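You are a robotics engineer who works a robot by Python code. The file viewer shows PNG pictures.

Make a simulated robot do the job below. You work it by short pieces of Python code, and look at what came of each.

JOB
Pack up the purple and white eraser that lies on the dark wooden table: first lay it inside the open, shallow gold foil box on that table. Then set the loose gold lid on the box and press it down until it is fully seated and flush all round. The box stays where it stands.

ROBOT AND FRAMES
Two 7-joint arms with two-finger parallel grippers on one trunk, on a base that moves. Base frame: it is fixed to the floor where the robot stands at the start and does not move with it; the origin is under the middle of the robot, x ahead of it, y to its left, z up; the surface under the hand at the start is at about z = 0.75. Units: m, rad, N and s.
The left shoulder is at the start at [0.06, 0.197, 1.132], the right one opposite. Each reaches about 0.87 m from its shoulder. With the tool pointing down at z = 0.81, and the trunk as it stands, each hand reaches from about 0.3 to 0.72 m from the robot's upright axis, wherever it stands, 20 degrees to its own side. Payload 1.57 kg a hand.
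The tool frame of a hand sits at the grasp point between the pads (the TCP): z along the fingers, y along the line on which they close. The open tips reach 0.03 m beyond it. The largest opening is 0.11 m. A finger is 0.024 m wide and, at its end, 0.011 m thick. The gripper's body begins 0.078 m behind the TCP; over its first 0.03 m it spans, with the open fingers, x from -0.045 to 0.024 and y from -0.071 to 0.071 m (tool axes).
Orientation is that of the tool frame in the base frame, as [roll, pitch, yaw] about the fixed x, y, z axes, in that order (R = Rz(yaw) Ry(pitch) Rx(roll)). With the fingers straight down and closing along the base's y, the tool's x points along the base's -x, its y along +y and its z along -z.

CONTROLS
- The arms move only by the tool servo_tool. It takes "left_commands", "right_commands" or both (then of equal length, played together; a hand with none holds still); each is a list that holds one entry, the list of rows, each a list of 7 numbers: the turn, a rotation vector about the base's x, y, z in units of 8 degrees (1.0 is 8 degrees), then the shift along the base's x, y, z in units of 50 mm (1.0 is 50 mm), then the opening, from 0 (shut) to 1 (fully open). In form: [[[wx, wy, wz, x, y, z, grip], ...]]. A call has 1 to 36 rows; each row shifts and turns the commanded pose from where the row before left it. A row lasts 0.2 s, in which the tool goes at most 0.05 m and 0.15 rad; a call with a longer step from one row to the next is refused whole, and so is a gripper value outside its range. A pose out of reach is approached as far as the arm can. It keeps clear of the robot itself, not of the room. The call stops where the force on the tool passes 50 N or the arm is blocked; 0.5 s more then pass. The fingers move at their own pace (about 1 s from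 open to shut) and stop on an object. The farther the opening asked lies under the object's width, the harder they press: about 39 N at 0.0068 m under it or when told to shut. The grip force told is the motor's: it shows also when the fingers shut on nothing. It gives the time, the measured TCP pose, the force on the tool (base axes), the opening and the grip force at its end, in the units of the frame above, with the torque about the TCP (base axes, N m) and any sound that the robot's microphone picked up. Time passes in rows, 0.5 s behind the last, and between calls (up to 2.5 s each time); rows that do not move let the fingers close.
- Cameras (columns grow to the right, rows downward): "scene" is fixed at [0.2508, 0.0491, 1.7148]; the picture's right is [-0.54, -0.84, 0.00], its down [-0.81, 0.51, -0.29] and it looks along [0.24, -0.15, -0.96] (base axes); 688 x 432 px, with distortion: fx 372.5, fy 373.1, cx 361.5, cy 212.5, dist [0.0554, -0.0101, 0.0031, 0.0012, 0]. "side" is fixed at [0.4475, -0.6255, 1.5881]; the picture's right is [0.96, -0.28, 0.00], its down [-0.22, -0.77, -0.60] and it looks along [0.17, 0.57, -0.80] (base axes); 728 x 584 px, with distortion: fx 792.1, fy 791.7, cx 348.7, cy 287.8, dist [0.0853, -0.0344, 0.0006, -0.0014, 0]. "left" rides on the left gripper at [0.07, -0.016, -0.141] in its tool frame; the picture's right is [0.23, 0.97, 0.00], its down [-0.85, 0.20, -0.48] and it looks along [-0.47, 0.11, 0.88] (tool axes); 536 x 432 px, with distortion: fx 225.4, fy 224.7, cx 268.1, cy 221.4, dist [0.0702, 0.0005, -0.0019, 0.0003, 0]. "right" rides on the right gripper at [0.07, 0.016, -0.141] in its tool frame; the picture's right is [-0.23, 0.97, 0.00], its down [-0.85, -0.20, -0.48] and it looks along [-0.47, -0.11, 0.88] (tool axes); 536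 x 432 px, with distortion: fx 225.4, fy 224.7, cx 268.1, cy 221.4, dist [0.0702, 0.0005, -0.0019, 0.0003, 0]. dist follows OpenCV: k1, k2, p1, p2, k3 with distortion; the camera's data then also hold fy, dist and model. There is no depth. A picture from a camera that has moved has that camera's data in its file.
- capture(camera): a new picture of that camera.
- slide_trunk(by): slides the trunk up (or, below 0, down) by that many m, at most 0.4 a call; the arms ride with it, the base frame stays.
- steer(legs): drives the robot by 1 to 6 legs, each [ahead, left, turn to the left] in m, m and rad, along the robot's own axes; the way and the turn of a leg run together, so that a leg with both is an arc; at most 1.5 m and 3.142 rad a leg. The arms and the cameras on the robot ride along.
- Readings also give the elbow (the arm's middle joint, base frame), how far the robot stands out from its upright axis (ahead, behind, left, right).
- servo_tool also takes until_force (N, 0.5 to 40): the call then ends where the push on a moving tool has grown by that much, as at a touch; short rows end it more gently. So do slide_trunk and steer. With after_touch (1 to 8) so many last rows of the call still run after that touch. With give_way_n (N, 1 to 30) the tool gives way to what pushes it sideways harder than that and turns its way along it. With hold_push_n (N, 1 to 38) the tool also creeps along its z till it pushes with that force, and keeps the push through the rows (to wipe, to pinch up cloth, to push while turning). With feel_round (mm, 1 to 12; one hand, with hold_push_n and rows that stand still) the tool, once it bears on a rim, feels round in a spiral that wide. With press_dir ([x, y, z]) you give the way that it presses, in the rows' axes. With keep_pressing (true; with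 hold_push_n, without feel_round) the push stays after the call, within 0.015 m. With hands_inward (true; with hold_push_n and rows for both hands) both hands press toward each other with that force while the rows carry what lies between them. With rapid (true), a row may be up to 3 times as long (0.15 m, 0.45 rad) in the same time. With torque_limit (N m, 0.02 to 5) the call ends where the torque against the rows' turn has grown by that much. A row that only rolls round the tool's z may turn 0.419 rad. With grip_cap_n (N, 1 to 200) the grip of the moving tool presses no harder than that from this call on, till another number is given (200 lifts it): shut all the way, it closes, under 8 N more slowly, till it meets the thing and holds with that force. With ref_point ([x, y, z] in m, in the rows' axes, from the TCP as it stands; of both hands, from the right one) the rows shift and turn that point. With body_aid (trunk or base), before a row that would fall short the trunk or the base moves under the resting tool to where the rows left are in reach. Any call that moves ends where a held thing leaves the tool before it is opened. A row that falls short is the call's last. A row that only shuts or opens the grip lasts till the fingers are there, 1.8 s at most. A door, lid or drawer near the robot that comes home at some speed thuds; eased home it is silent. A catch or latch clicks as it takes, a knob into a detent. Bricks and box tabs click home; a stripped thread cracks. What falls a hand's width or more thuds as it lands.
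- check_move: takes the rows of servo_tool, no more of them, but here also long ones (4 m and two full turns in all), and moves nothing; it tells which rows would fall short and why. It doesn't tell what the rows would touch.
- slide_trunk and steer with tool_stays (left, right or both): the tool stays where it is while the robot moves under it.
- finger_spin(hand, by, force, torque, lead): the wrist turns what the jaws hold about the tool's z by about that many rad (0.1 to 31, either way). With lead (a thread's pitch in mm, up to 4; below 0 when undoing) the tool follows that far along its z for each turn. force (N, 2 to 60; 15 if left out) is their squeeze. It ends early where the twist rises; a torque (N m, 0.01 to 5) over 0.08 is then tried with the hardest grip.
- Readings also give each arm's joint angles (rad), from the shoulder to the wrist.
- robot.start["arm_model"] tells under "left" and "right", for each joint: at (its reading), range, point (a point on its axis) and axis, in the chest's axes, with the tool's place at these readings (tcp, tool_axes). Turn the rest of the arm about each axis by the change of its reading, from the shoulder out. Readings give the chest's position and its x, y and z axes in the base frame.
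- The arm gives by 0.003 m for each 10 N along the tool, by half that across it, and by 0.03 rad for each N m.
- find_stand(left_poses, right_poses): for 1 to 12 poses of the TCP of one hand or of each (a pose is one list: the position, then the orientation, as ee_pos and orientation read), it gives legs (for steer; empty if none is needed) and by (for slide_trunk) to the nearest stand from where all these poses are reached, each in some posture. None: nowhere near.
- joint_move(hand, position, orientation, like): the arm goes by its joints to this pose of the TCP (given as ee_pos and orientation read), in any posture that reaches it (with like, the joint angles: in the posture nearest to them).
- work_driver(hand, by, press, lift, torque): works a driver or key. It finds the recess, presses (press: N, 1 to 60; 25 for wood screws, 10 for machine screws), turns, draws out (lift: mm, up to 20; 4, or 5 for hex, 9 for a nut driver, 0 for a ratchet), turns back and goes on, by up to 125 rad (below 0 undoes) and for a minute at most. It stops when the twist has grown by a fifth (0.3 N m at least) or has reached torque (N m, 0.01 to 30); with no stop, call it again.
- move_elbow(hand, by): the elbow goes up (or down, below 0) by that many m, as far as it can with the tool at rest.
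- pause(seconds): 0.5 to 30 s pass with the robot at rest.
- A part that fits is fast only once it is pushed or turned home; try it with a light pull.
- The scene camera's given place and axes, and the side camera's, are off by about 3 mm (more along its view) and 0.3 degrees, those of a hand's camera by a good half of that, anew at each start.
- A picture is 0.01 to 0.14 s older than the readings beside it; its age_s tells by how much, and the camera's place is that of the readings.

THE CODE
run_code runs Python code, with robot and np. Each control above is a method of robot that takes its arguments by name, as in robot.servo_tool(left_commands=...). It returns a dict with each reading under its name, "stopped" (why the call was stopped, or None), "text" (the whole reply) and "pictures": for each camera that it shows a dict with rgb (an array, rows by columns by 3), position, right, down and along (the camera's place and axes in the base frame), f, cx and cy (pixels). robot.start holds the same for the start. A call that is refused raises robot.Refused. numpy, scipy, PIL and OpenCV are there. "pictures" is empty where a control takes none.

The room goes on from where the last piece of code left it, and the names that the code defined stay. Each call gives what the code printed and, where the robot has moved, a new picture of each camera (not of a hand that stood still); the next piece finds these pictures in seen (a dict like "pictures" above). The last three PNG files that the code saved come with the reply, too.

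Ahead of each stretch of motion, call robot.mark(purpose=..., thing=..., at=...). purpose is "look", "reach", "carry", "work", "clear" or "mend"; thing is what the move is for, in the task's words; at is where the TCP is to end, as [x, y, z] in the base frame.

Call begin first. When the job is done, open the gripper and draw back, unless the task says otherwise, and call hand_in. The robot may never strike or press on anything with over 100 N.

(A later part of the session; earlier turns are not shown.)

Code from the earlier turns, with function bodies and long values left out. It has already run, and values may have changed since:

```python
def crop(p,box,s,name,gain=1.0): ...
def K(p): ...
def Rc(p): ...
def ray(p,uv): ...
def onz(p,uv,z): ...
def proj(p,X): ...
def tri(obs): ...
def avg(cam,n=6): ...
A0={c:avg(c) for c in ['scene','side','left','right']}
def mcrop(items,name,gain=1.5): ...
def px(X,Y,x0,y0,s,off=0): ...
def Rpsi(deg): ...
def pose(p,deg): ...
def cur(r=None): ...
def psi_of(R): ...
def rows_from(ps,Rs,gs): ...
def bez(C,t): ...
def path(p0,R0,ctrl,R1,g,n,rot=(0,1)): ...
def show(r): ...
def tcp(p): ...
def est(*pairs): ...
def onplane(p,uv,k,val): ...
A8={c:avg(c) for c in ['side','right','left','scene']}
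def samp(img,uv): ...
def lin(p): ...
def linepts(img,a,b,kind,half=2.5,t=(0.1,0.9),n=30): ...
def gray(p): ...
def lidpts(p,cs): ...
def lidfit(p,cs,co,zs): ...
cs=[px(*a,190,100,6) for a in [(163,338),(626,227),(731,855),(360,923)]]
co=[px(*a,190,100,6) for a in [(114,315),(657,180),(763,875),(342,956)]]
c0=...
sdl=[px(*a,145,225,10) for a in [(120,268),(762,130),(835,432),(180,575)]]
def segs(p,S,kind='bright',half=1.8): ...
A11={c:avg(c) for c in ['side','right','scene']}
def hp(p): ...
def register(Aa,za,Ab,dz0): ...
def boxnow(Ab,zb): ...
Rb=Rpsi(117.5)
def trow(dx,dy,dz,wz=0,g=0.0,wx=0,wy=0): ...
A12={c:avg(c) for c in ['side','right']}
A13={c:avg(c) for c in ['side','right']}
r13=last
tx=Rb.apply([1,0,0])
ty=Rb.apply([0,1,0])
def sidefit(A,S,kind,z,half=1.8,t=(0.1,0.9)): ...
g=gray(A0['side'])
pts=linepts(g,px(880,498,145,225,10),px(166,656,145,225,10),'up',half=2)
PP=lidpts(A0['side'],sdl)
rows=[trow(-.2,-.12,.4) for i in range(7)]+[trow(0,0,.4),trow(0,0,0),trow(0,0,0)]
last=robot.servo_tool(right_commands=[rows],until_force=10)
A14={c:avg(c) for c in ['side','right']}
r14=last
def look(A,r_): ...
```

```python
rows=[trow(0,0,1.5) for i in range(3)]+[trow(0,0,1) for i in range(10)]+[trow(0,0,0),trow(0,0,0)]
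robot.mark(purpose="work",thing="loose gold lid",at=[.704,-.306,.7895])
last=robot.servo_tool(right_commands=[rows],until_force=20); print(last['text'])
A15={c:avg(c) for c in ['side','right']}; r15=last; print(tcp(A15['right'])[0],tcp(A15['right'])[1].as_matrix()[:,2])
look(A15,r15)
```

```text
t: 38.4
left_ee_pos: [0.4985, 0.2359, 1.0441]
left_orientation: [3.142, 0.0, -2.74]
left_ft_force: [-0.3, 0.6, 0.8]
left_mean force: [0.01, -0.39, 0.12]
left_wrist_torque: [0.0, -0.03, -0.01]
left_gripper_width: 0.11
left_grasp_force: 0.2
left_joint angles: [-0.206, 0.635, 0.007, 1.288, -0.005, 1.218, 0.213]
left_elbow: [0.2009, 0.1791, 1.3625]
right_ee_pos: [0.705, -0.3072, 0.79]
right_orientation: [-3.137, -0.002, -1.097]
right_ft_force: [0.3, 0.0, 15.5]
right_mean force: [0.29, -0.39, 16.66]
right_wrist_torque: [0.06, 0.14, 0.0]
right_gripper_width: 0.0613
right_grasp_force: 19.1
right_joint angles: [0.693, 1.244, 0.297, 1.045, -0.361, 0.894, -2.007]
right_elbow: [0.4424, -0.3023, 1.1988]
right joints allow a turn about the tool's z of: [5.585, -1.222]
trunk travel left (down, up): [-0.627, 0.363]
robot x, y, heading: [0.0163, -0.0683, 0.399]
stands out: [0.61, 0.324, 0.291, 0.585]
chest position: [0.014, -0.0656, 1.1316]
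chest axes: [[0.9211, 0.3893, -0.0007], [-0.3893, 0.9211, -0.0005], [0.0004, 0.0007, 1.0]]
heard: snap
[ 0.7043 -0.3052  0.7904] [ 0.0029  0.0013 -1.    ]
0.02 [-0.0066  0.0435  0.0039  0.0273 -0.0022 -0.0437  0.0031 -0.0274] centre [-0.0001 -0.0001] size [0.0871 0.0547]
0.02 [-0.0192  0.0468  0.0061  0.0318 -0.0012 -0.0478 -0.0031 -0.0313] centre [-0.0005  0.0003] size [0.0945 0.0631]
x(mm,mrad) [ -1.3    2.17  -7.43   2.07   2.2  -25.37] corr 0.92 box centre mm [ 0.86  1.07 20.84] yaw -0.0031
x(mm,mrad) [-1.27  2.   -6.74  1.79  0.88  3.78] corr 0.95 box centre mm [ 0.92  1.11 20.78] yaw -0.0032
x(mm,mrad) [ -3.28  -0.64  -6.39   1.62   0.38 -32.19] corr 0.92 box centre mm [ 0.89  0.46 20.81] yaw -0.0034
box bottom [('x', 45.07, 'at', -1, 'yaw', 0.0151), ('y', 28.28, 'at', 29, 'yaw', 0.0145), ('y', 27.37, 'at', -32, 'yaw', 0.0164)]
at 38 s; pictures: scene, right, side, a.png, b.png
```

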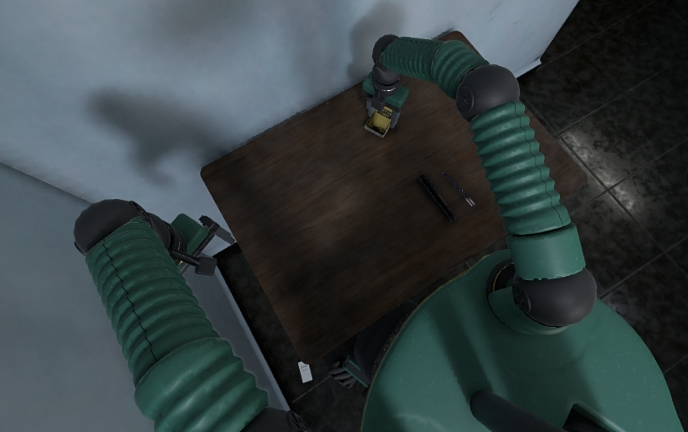

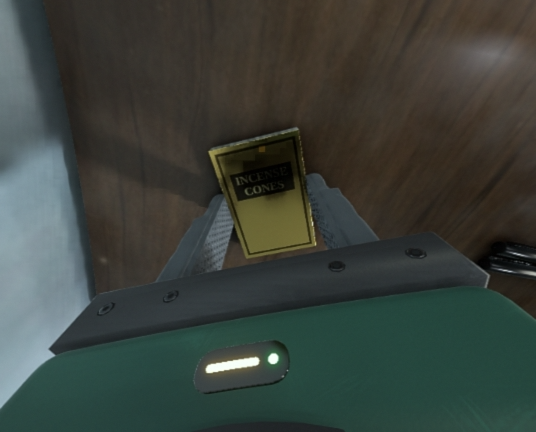

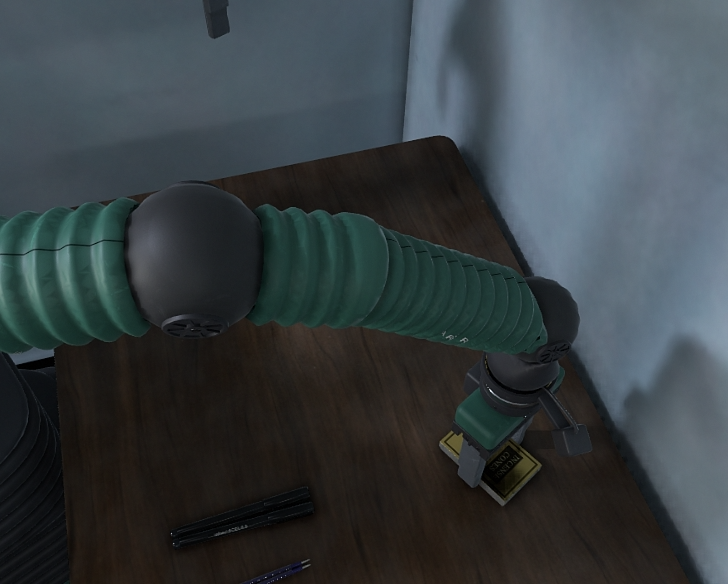

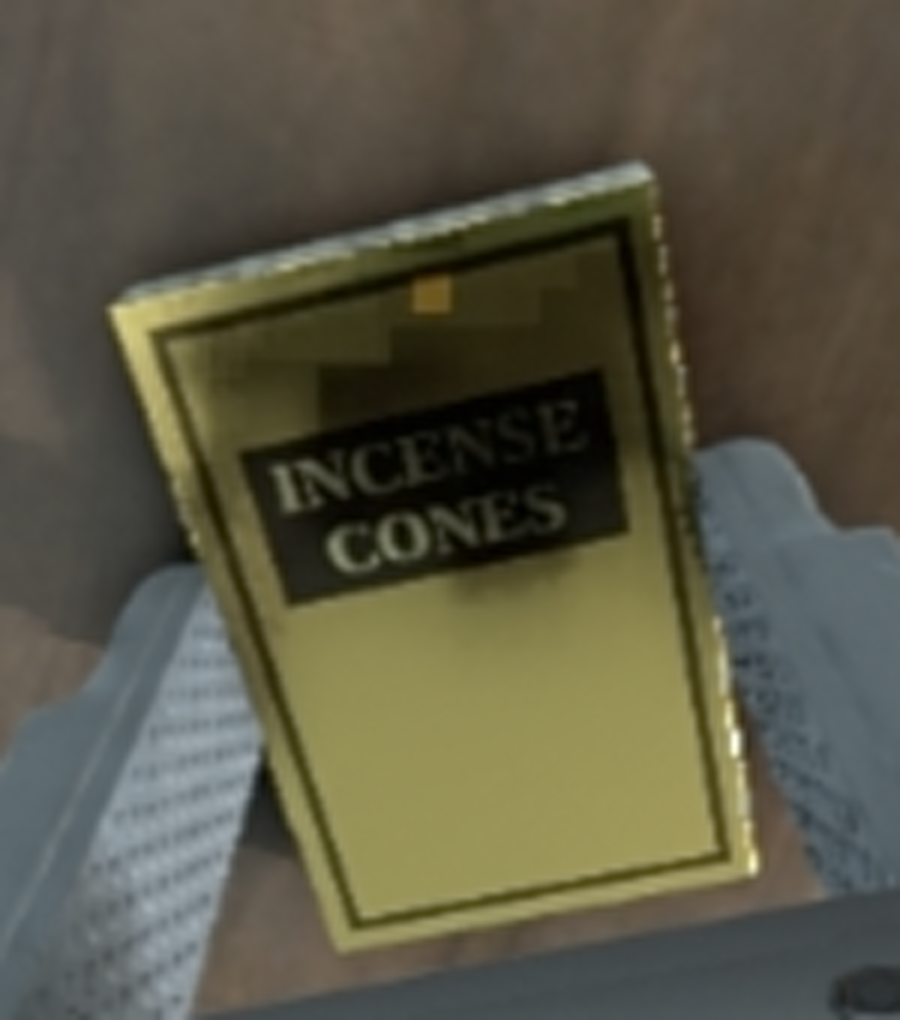

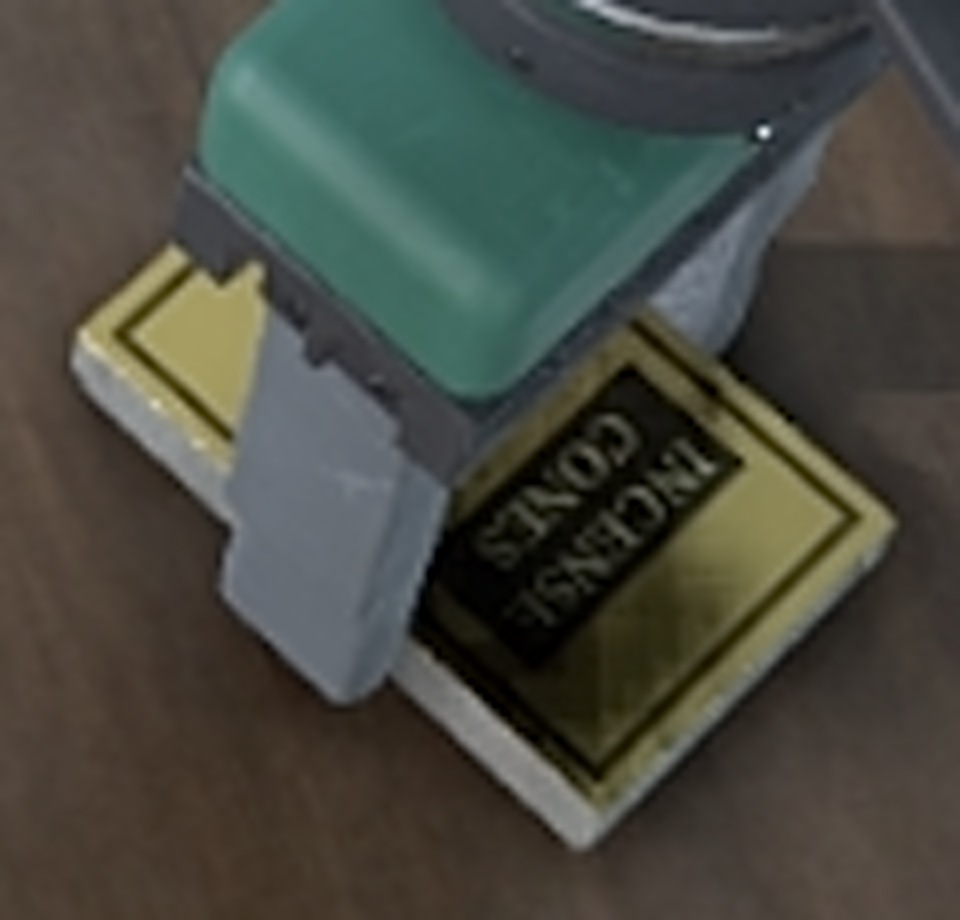

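```python
q=robot.pause(seconds=0.5); F=q['right_mean force'][2]; print(q['right_mean force'],q['right_ee_pos'])
robot.mark(purpose="clear",thing="loose gold lid",at=[.704,-.306,.7905])
if F>4:
    d=min(7.5,(F-2.5)*0.5)
    last=robot.servo_tool(right_commands=[[trow(0,0,-d*.4),trow(0,0,-d*.4),trow(0,0,-d*.2)]]); show(last)
A16={c:avg(c) for c in ['side','right']}; r16=last
look(A16,r16)
```

```text
[0.14, -0.44, 16.83] [0.705, -0.3072, 0.79]
{'stopped': None, 't': 39.9, 'right_ee_pos': [0.705, -0.3073, 0.7902], 'right_orientation': [-3.139, 0.0, -1.097], 'right_ft_force': [1.0, 0.1, 5.0], 'right_wrist_torque': [0.07, 0.01, -0.02], 'right_gripper_width': 0.0613, 'right_grasp_force': 19.1, 'right_joint angles': [0.695, 1.232, 0.297, 1.063, -0.361, 0.888, -2.005], 'right_elbow': [0.4413, -0.3029, 1.2051], "right joints allow a turn about the tool's z of": [5.585, -1.222], 'chest position': [0.0182, -0.0685, 1.1317]}
psi 117.14652987414871 z axis [ 0.0023  0.0012 -1.    ]
0.02 [-0.006   0.0435  0.0035  0.0273 -0.0011 -0.0437  0.0033 -0.0275] centre [-0.0001 -0.0001] size [0.0871 0.0547]
0.02 [-0.0188  0.0467  0.0055  0.0318 -0.001  -0.0478 -0.0035 -0.0313] centre [-0.0005  0.0002] size [0.0946 0.063 ]
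x(mm,mrad) [ -0.33   2.79  -7.19   1.98   2.24 -25.11] corr 0.92 box centre mm [ 0.8   1.07 21.09] yaw -0.0029
x(mm,mrad) [-0.22  2.52 -6.58  1.72  0.91  4.03] corr 0.95 box centre mm [ 0.86  1.12 21.03] yaw -0.0031
x(mm,mrad) [ -2.32  -0.13  -6.13   1.55   0.43 -31.94] corr 0.92 box centre mm [ 0.84  0.46 21.06] yaw -0.0031
box bottom [('x', 45.06, 'at', -1, 'yaw', 0.0168), ('y', 28.25, 'at', 29, 'yaw', 0.0161), ('y', 27.37, 'at', -32, 'yaw', 0.0148)]
at 40 s; pictures: scene, side, a.png, b.png
```

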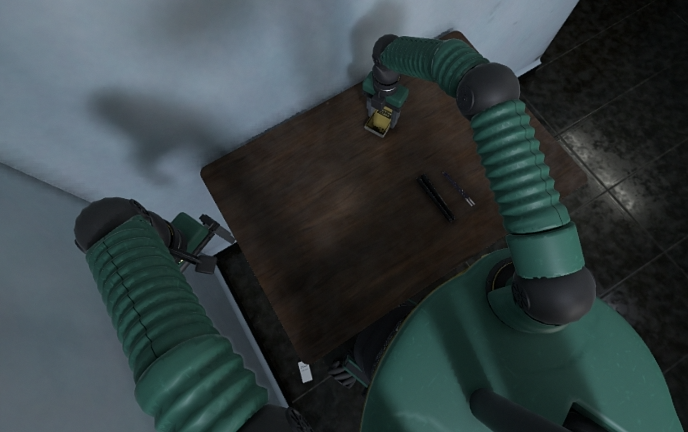

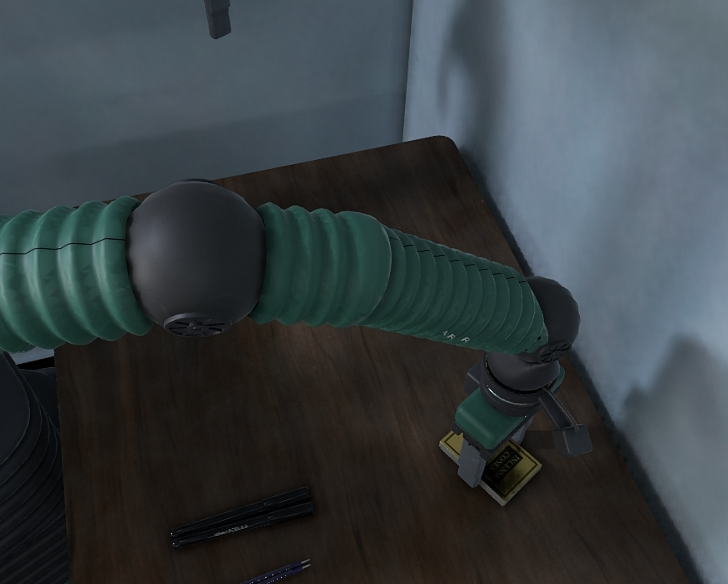

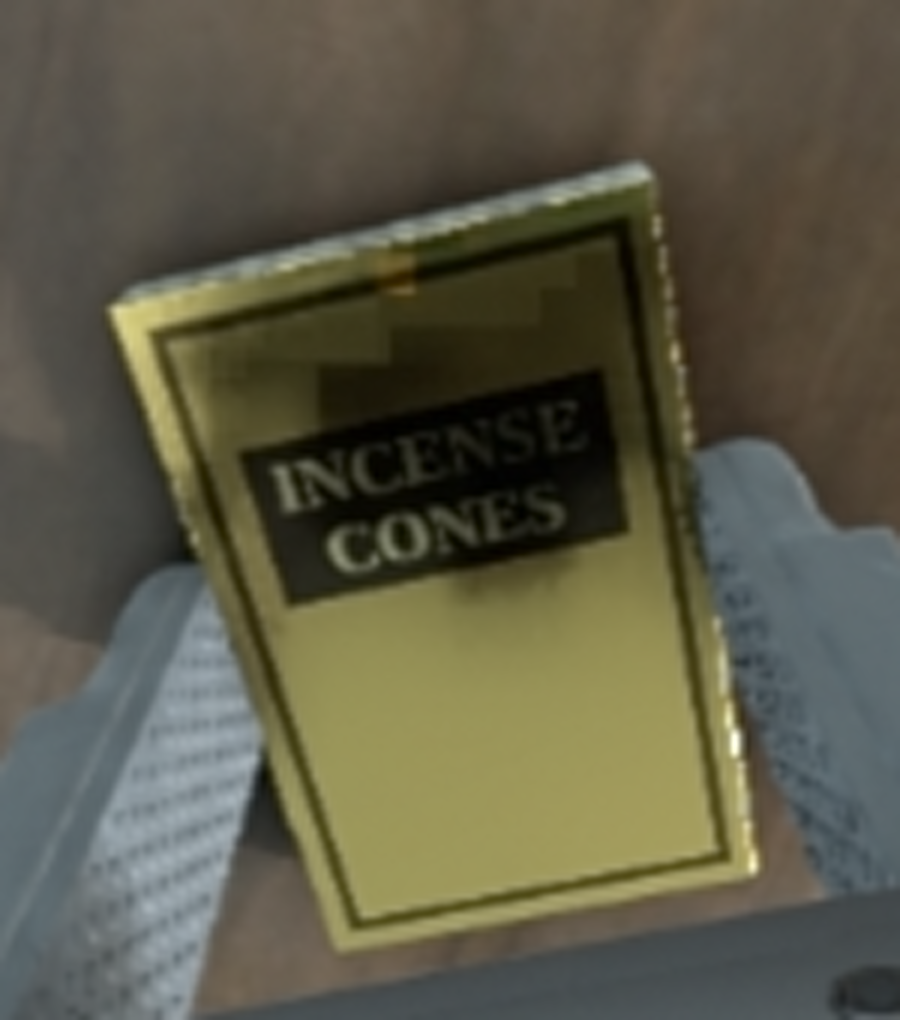

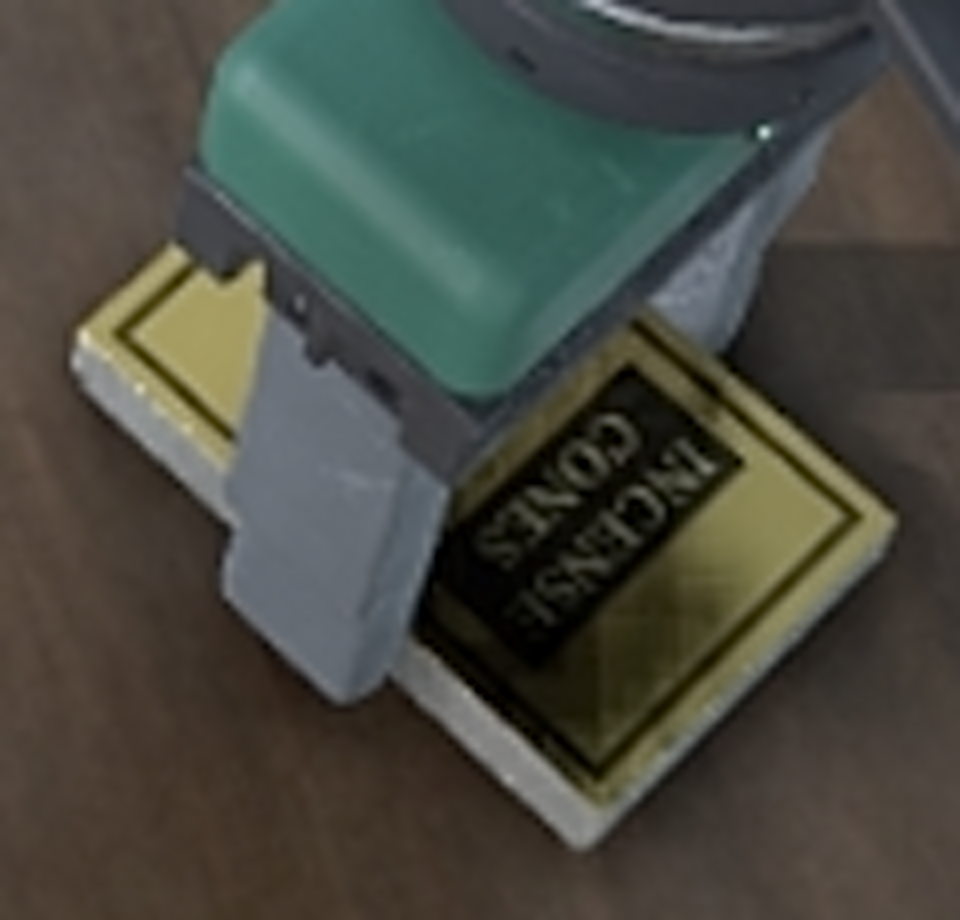

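```python
p0,R0=est((r15,A15),(r16,A16))
tgt=np.array([.63,-.25,.92])
rows=[trow(0,0,-1.8),trow(0,0,0,g=0.76)]+path(p0,R0,[p0+[0,0,.06],p0+[0,0,.09],tgt],R0,lambda u:0.76 if u<0.3 else 1.0,9)
print(robot.check_move(right_commands=[rows])['text'])
robot.mark(purpose="clear",thing="loose gold lid",at=list(map(float,tgt)))
last=robot.servo_tool(right_commands=[rows]); print(last['text'])
A17={c:avg(c) for c in ['side','right','scene']}; r17=last
mcrop([(A17['side'],(430,400,550,515),8)],'b.png',1.5)
uv=proj(A17['right'],[.704,-.306,.765])[0].astype(int); print(uv)
mcrop([(A17['right'],(uv[0]-55,max(0,uv[1]-60),uv[0]+55,uv[1]+60),7),(A17['scene'],(355,90,410,145),12)],'a.png',1.5)
S=[((856,516),(598,773),'x'),((598,773),(122,334),'y'),((122,334),(385,92),'x'),((385,92),(856,516),'y')]
print(sidefit(A17,S,'dark',.769,half=2.2))
S2=[((856,516),(598,773),'x'),((598,773),(450,636),'y'),((230,436),(122,334),'y'),((122,334),(190,270),'x'),((645,328),(856,516),'y')]
for A in (A15,A17): print(sidefit(A,S2,'dark',.769))
print('box bottom',sidefit(A17,[((860,585),(590,852),'x'),((580,855),(410,695),'y'),((235,535),(88,400),'y')],'up',.751,half=2.2))
```

```text
max step 0.030345707769735955 0.0
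every row is in reach
t: 42.7
left_ee_pos: [0.501, 0.2343, 1.0432]
left_orientation: [3.14, -0.002, -2.74]
left_ft_force: [0.6, -0.2, 0.3]
left_wrist_torque: [-0.03, 0.0, 0.01]
left_gripper_width: 0.11
left_grasp_force: 0.1
left_joint angles: [-0.206, 0.632, 0.007, 1.29, -0.005, 1.218, 0.213]
left_elbow: [0.1994, 0.1783, 1.3649]
right_ee_pos: [0.6306, -0.2508, 0.9186]
right_orientation: [-3.139, 0.0, -1.097]
right_ft_force: [-0.1, -0.6, 0.2]
right_wrist_torque: [-0.01, 0.03, 0.01]
right_gripper_width: 0.1099
right_grasp_force: 0.0
right_joint angles: [0.7, 0.735, 0.351, 1.6, -0.309, 0.855, -1.873]
right_elbow: [0.3734, -0.2844, 1.338]
right joints allow a turn about the tool's z of: [5.76, -1.571]
trunk travel left (down, up): [-0.627, 0.363]
robot x, y, heading: [0.0163, -0.0682, 0.399]
stands out: [0.612, 0.324, 0.291, 0.505]
chest position: [0.0184, -0.0685, 1.1318]
chest axes: [[0.9211, 0.3893, -0.0026], [-0.3893, 0.9211, 0.0012], [0.0029, -0.0001, 1.0]]
[216  93]
[('x', 41.79, 'at', -1, 'yaw', 0.0155), ('y', 25.37, 'at', -1, 'yaw', 0.0142), ('x', -44.78, 'at', -3, 'yaw', 0.0143), ('y', -28.76, 'at', 0, 'yaw', 0.0152)]
[('x', 41.85, 'at', -1, 'yaw', 0.012), ('y', 25.76, 'at', 29, 'yaw', 0.014), ('y', 25.07, 'at', -34, 'yaw', 0.0165), ('x', -44.93, 'at', 17, 'yaw', 0.0199), ('y', -28.41, 'at', 24, 'yaw', 0.0126)]
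[('x', 41.79, 'at', -1, 'yaw', 0.0155), ('y', 25.8, 'at', 29, 'yaw', 0.0149), ('y', 24.9, 'at', -34, 'yaw', 0.0183), ('x', -45.07, 'at', 17, 'yaw', 0.027), ('y', -28.39, 'at', 24, 'yaw', 0.0146)]
box bottom [('x', 45.05, 'at', -1, 'yaw', 0.0142), ('y', 28.36, 'at', 29, 'yaw', 0.0144), ('y', 27.47, 'at', -32, 'yaw', 0.012)]
at 43 s; pictures: scene, right, side, b.png, a.png
```

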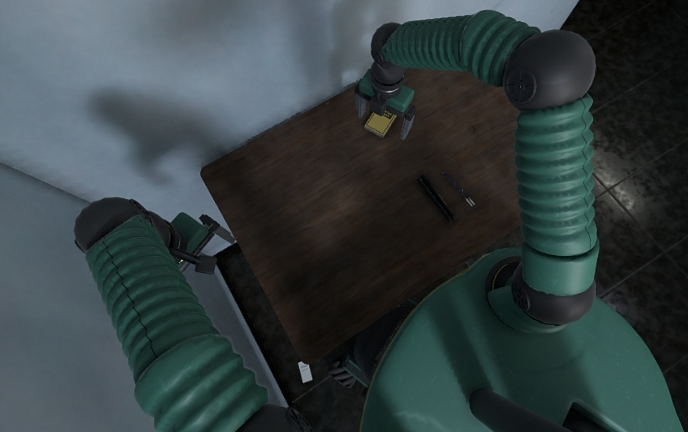

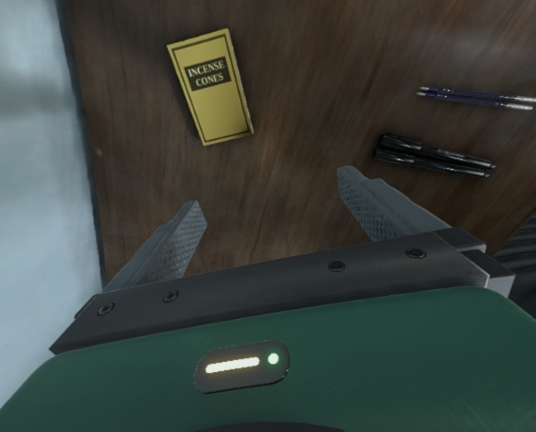

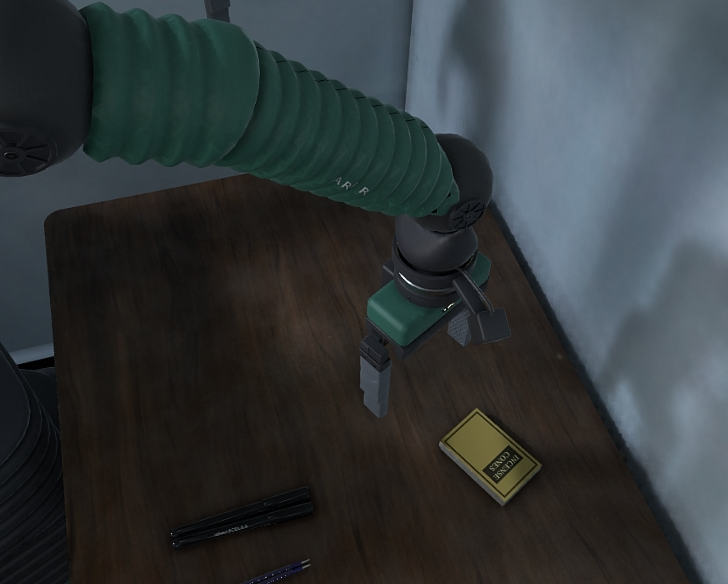

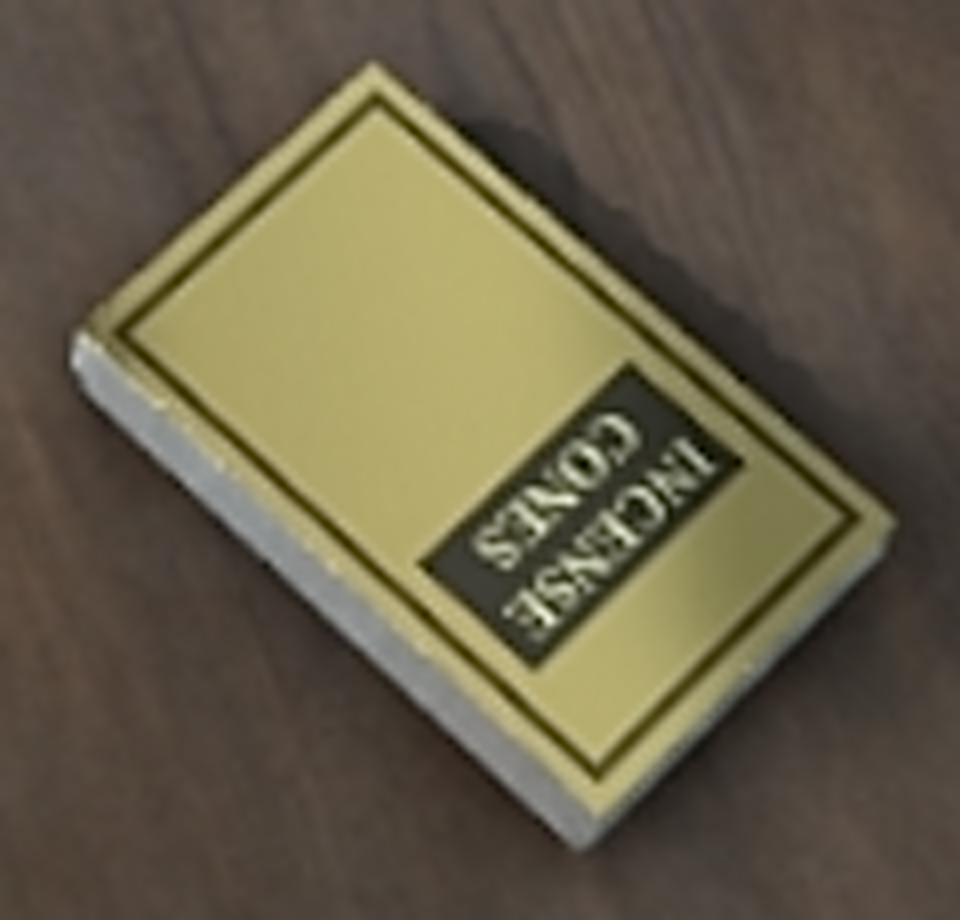

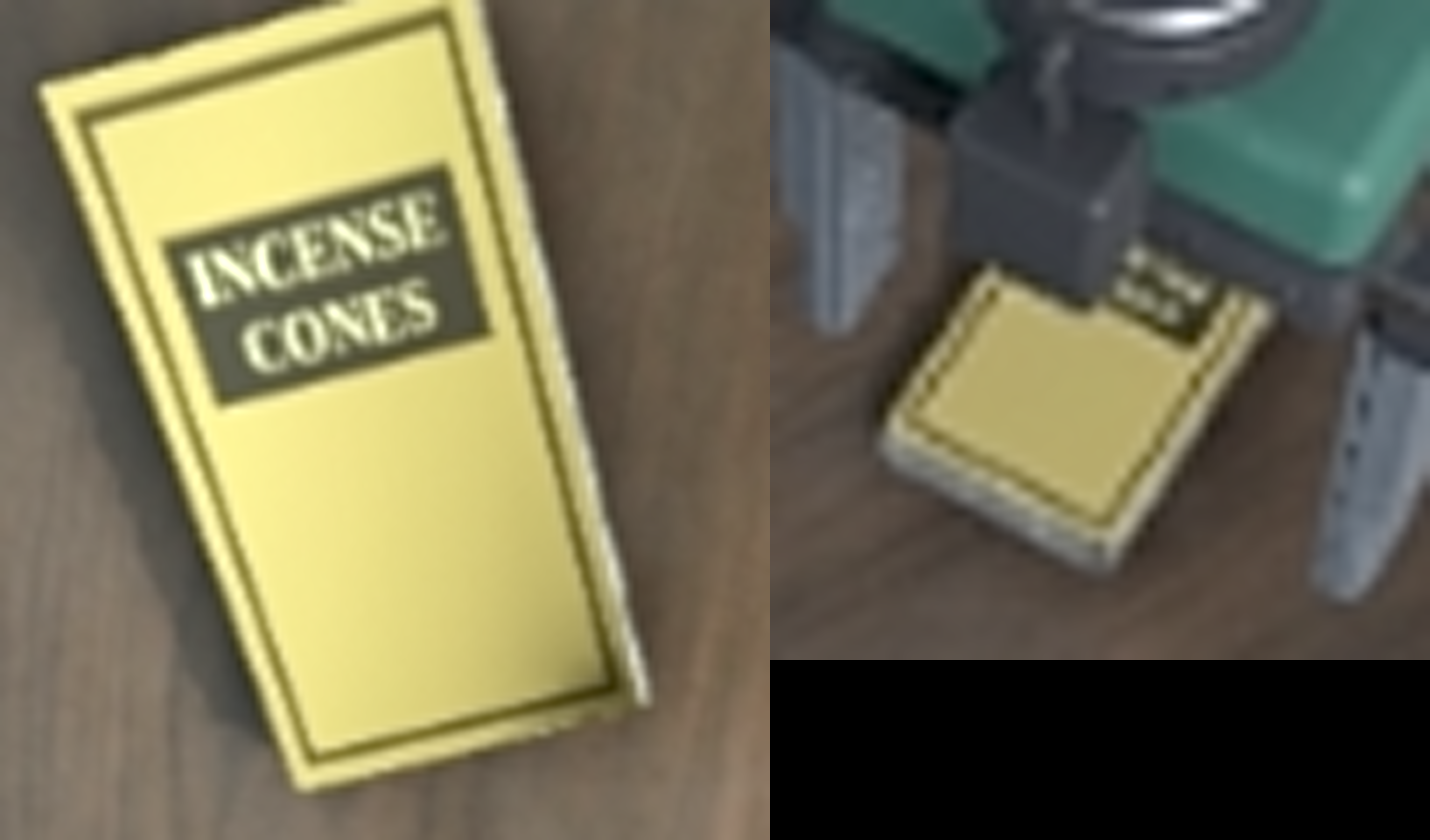

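Request:
hand_in()

```text
Handed in.
```

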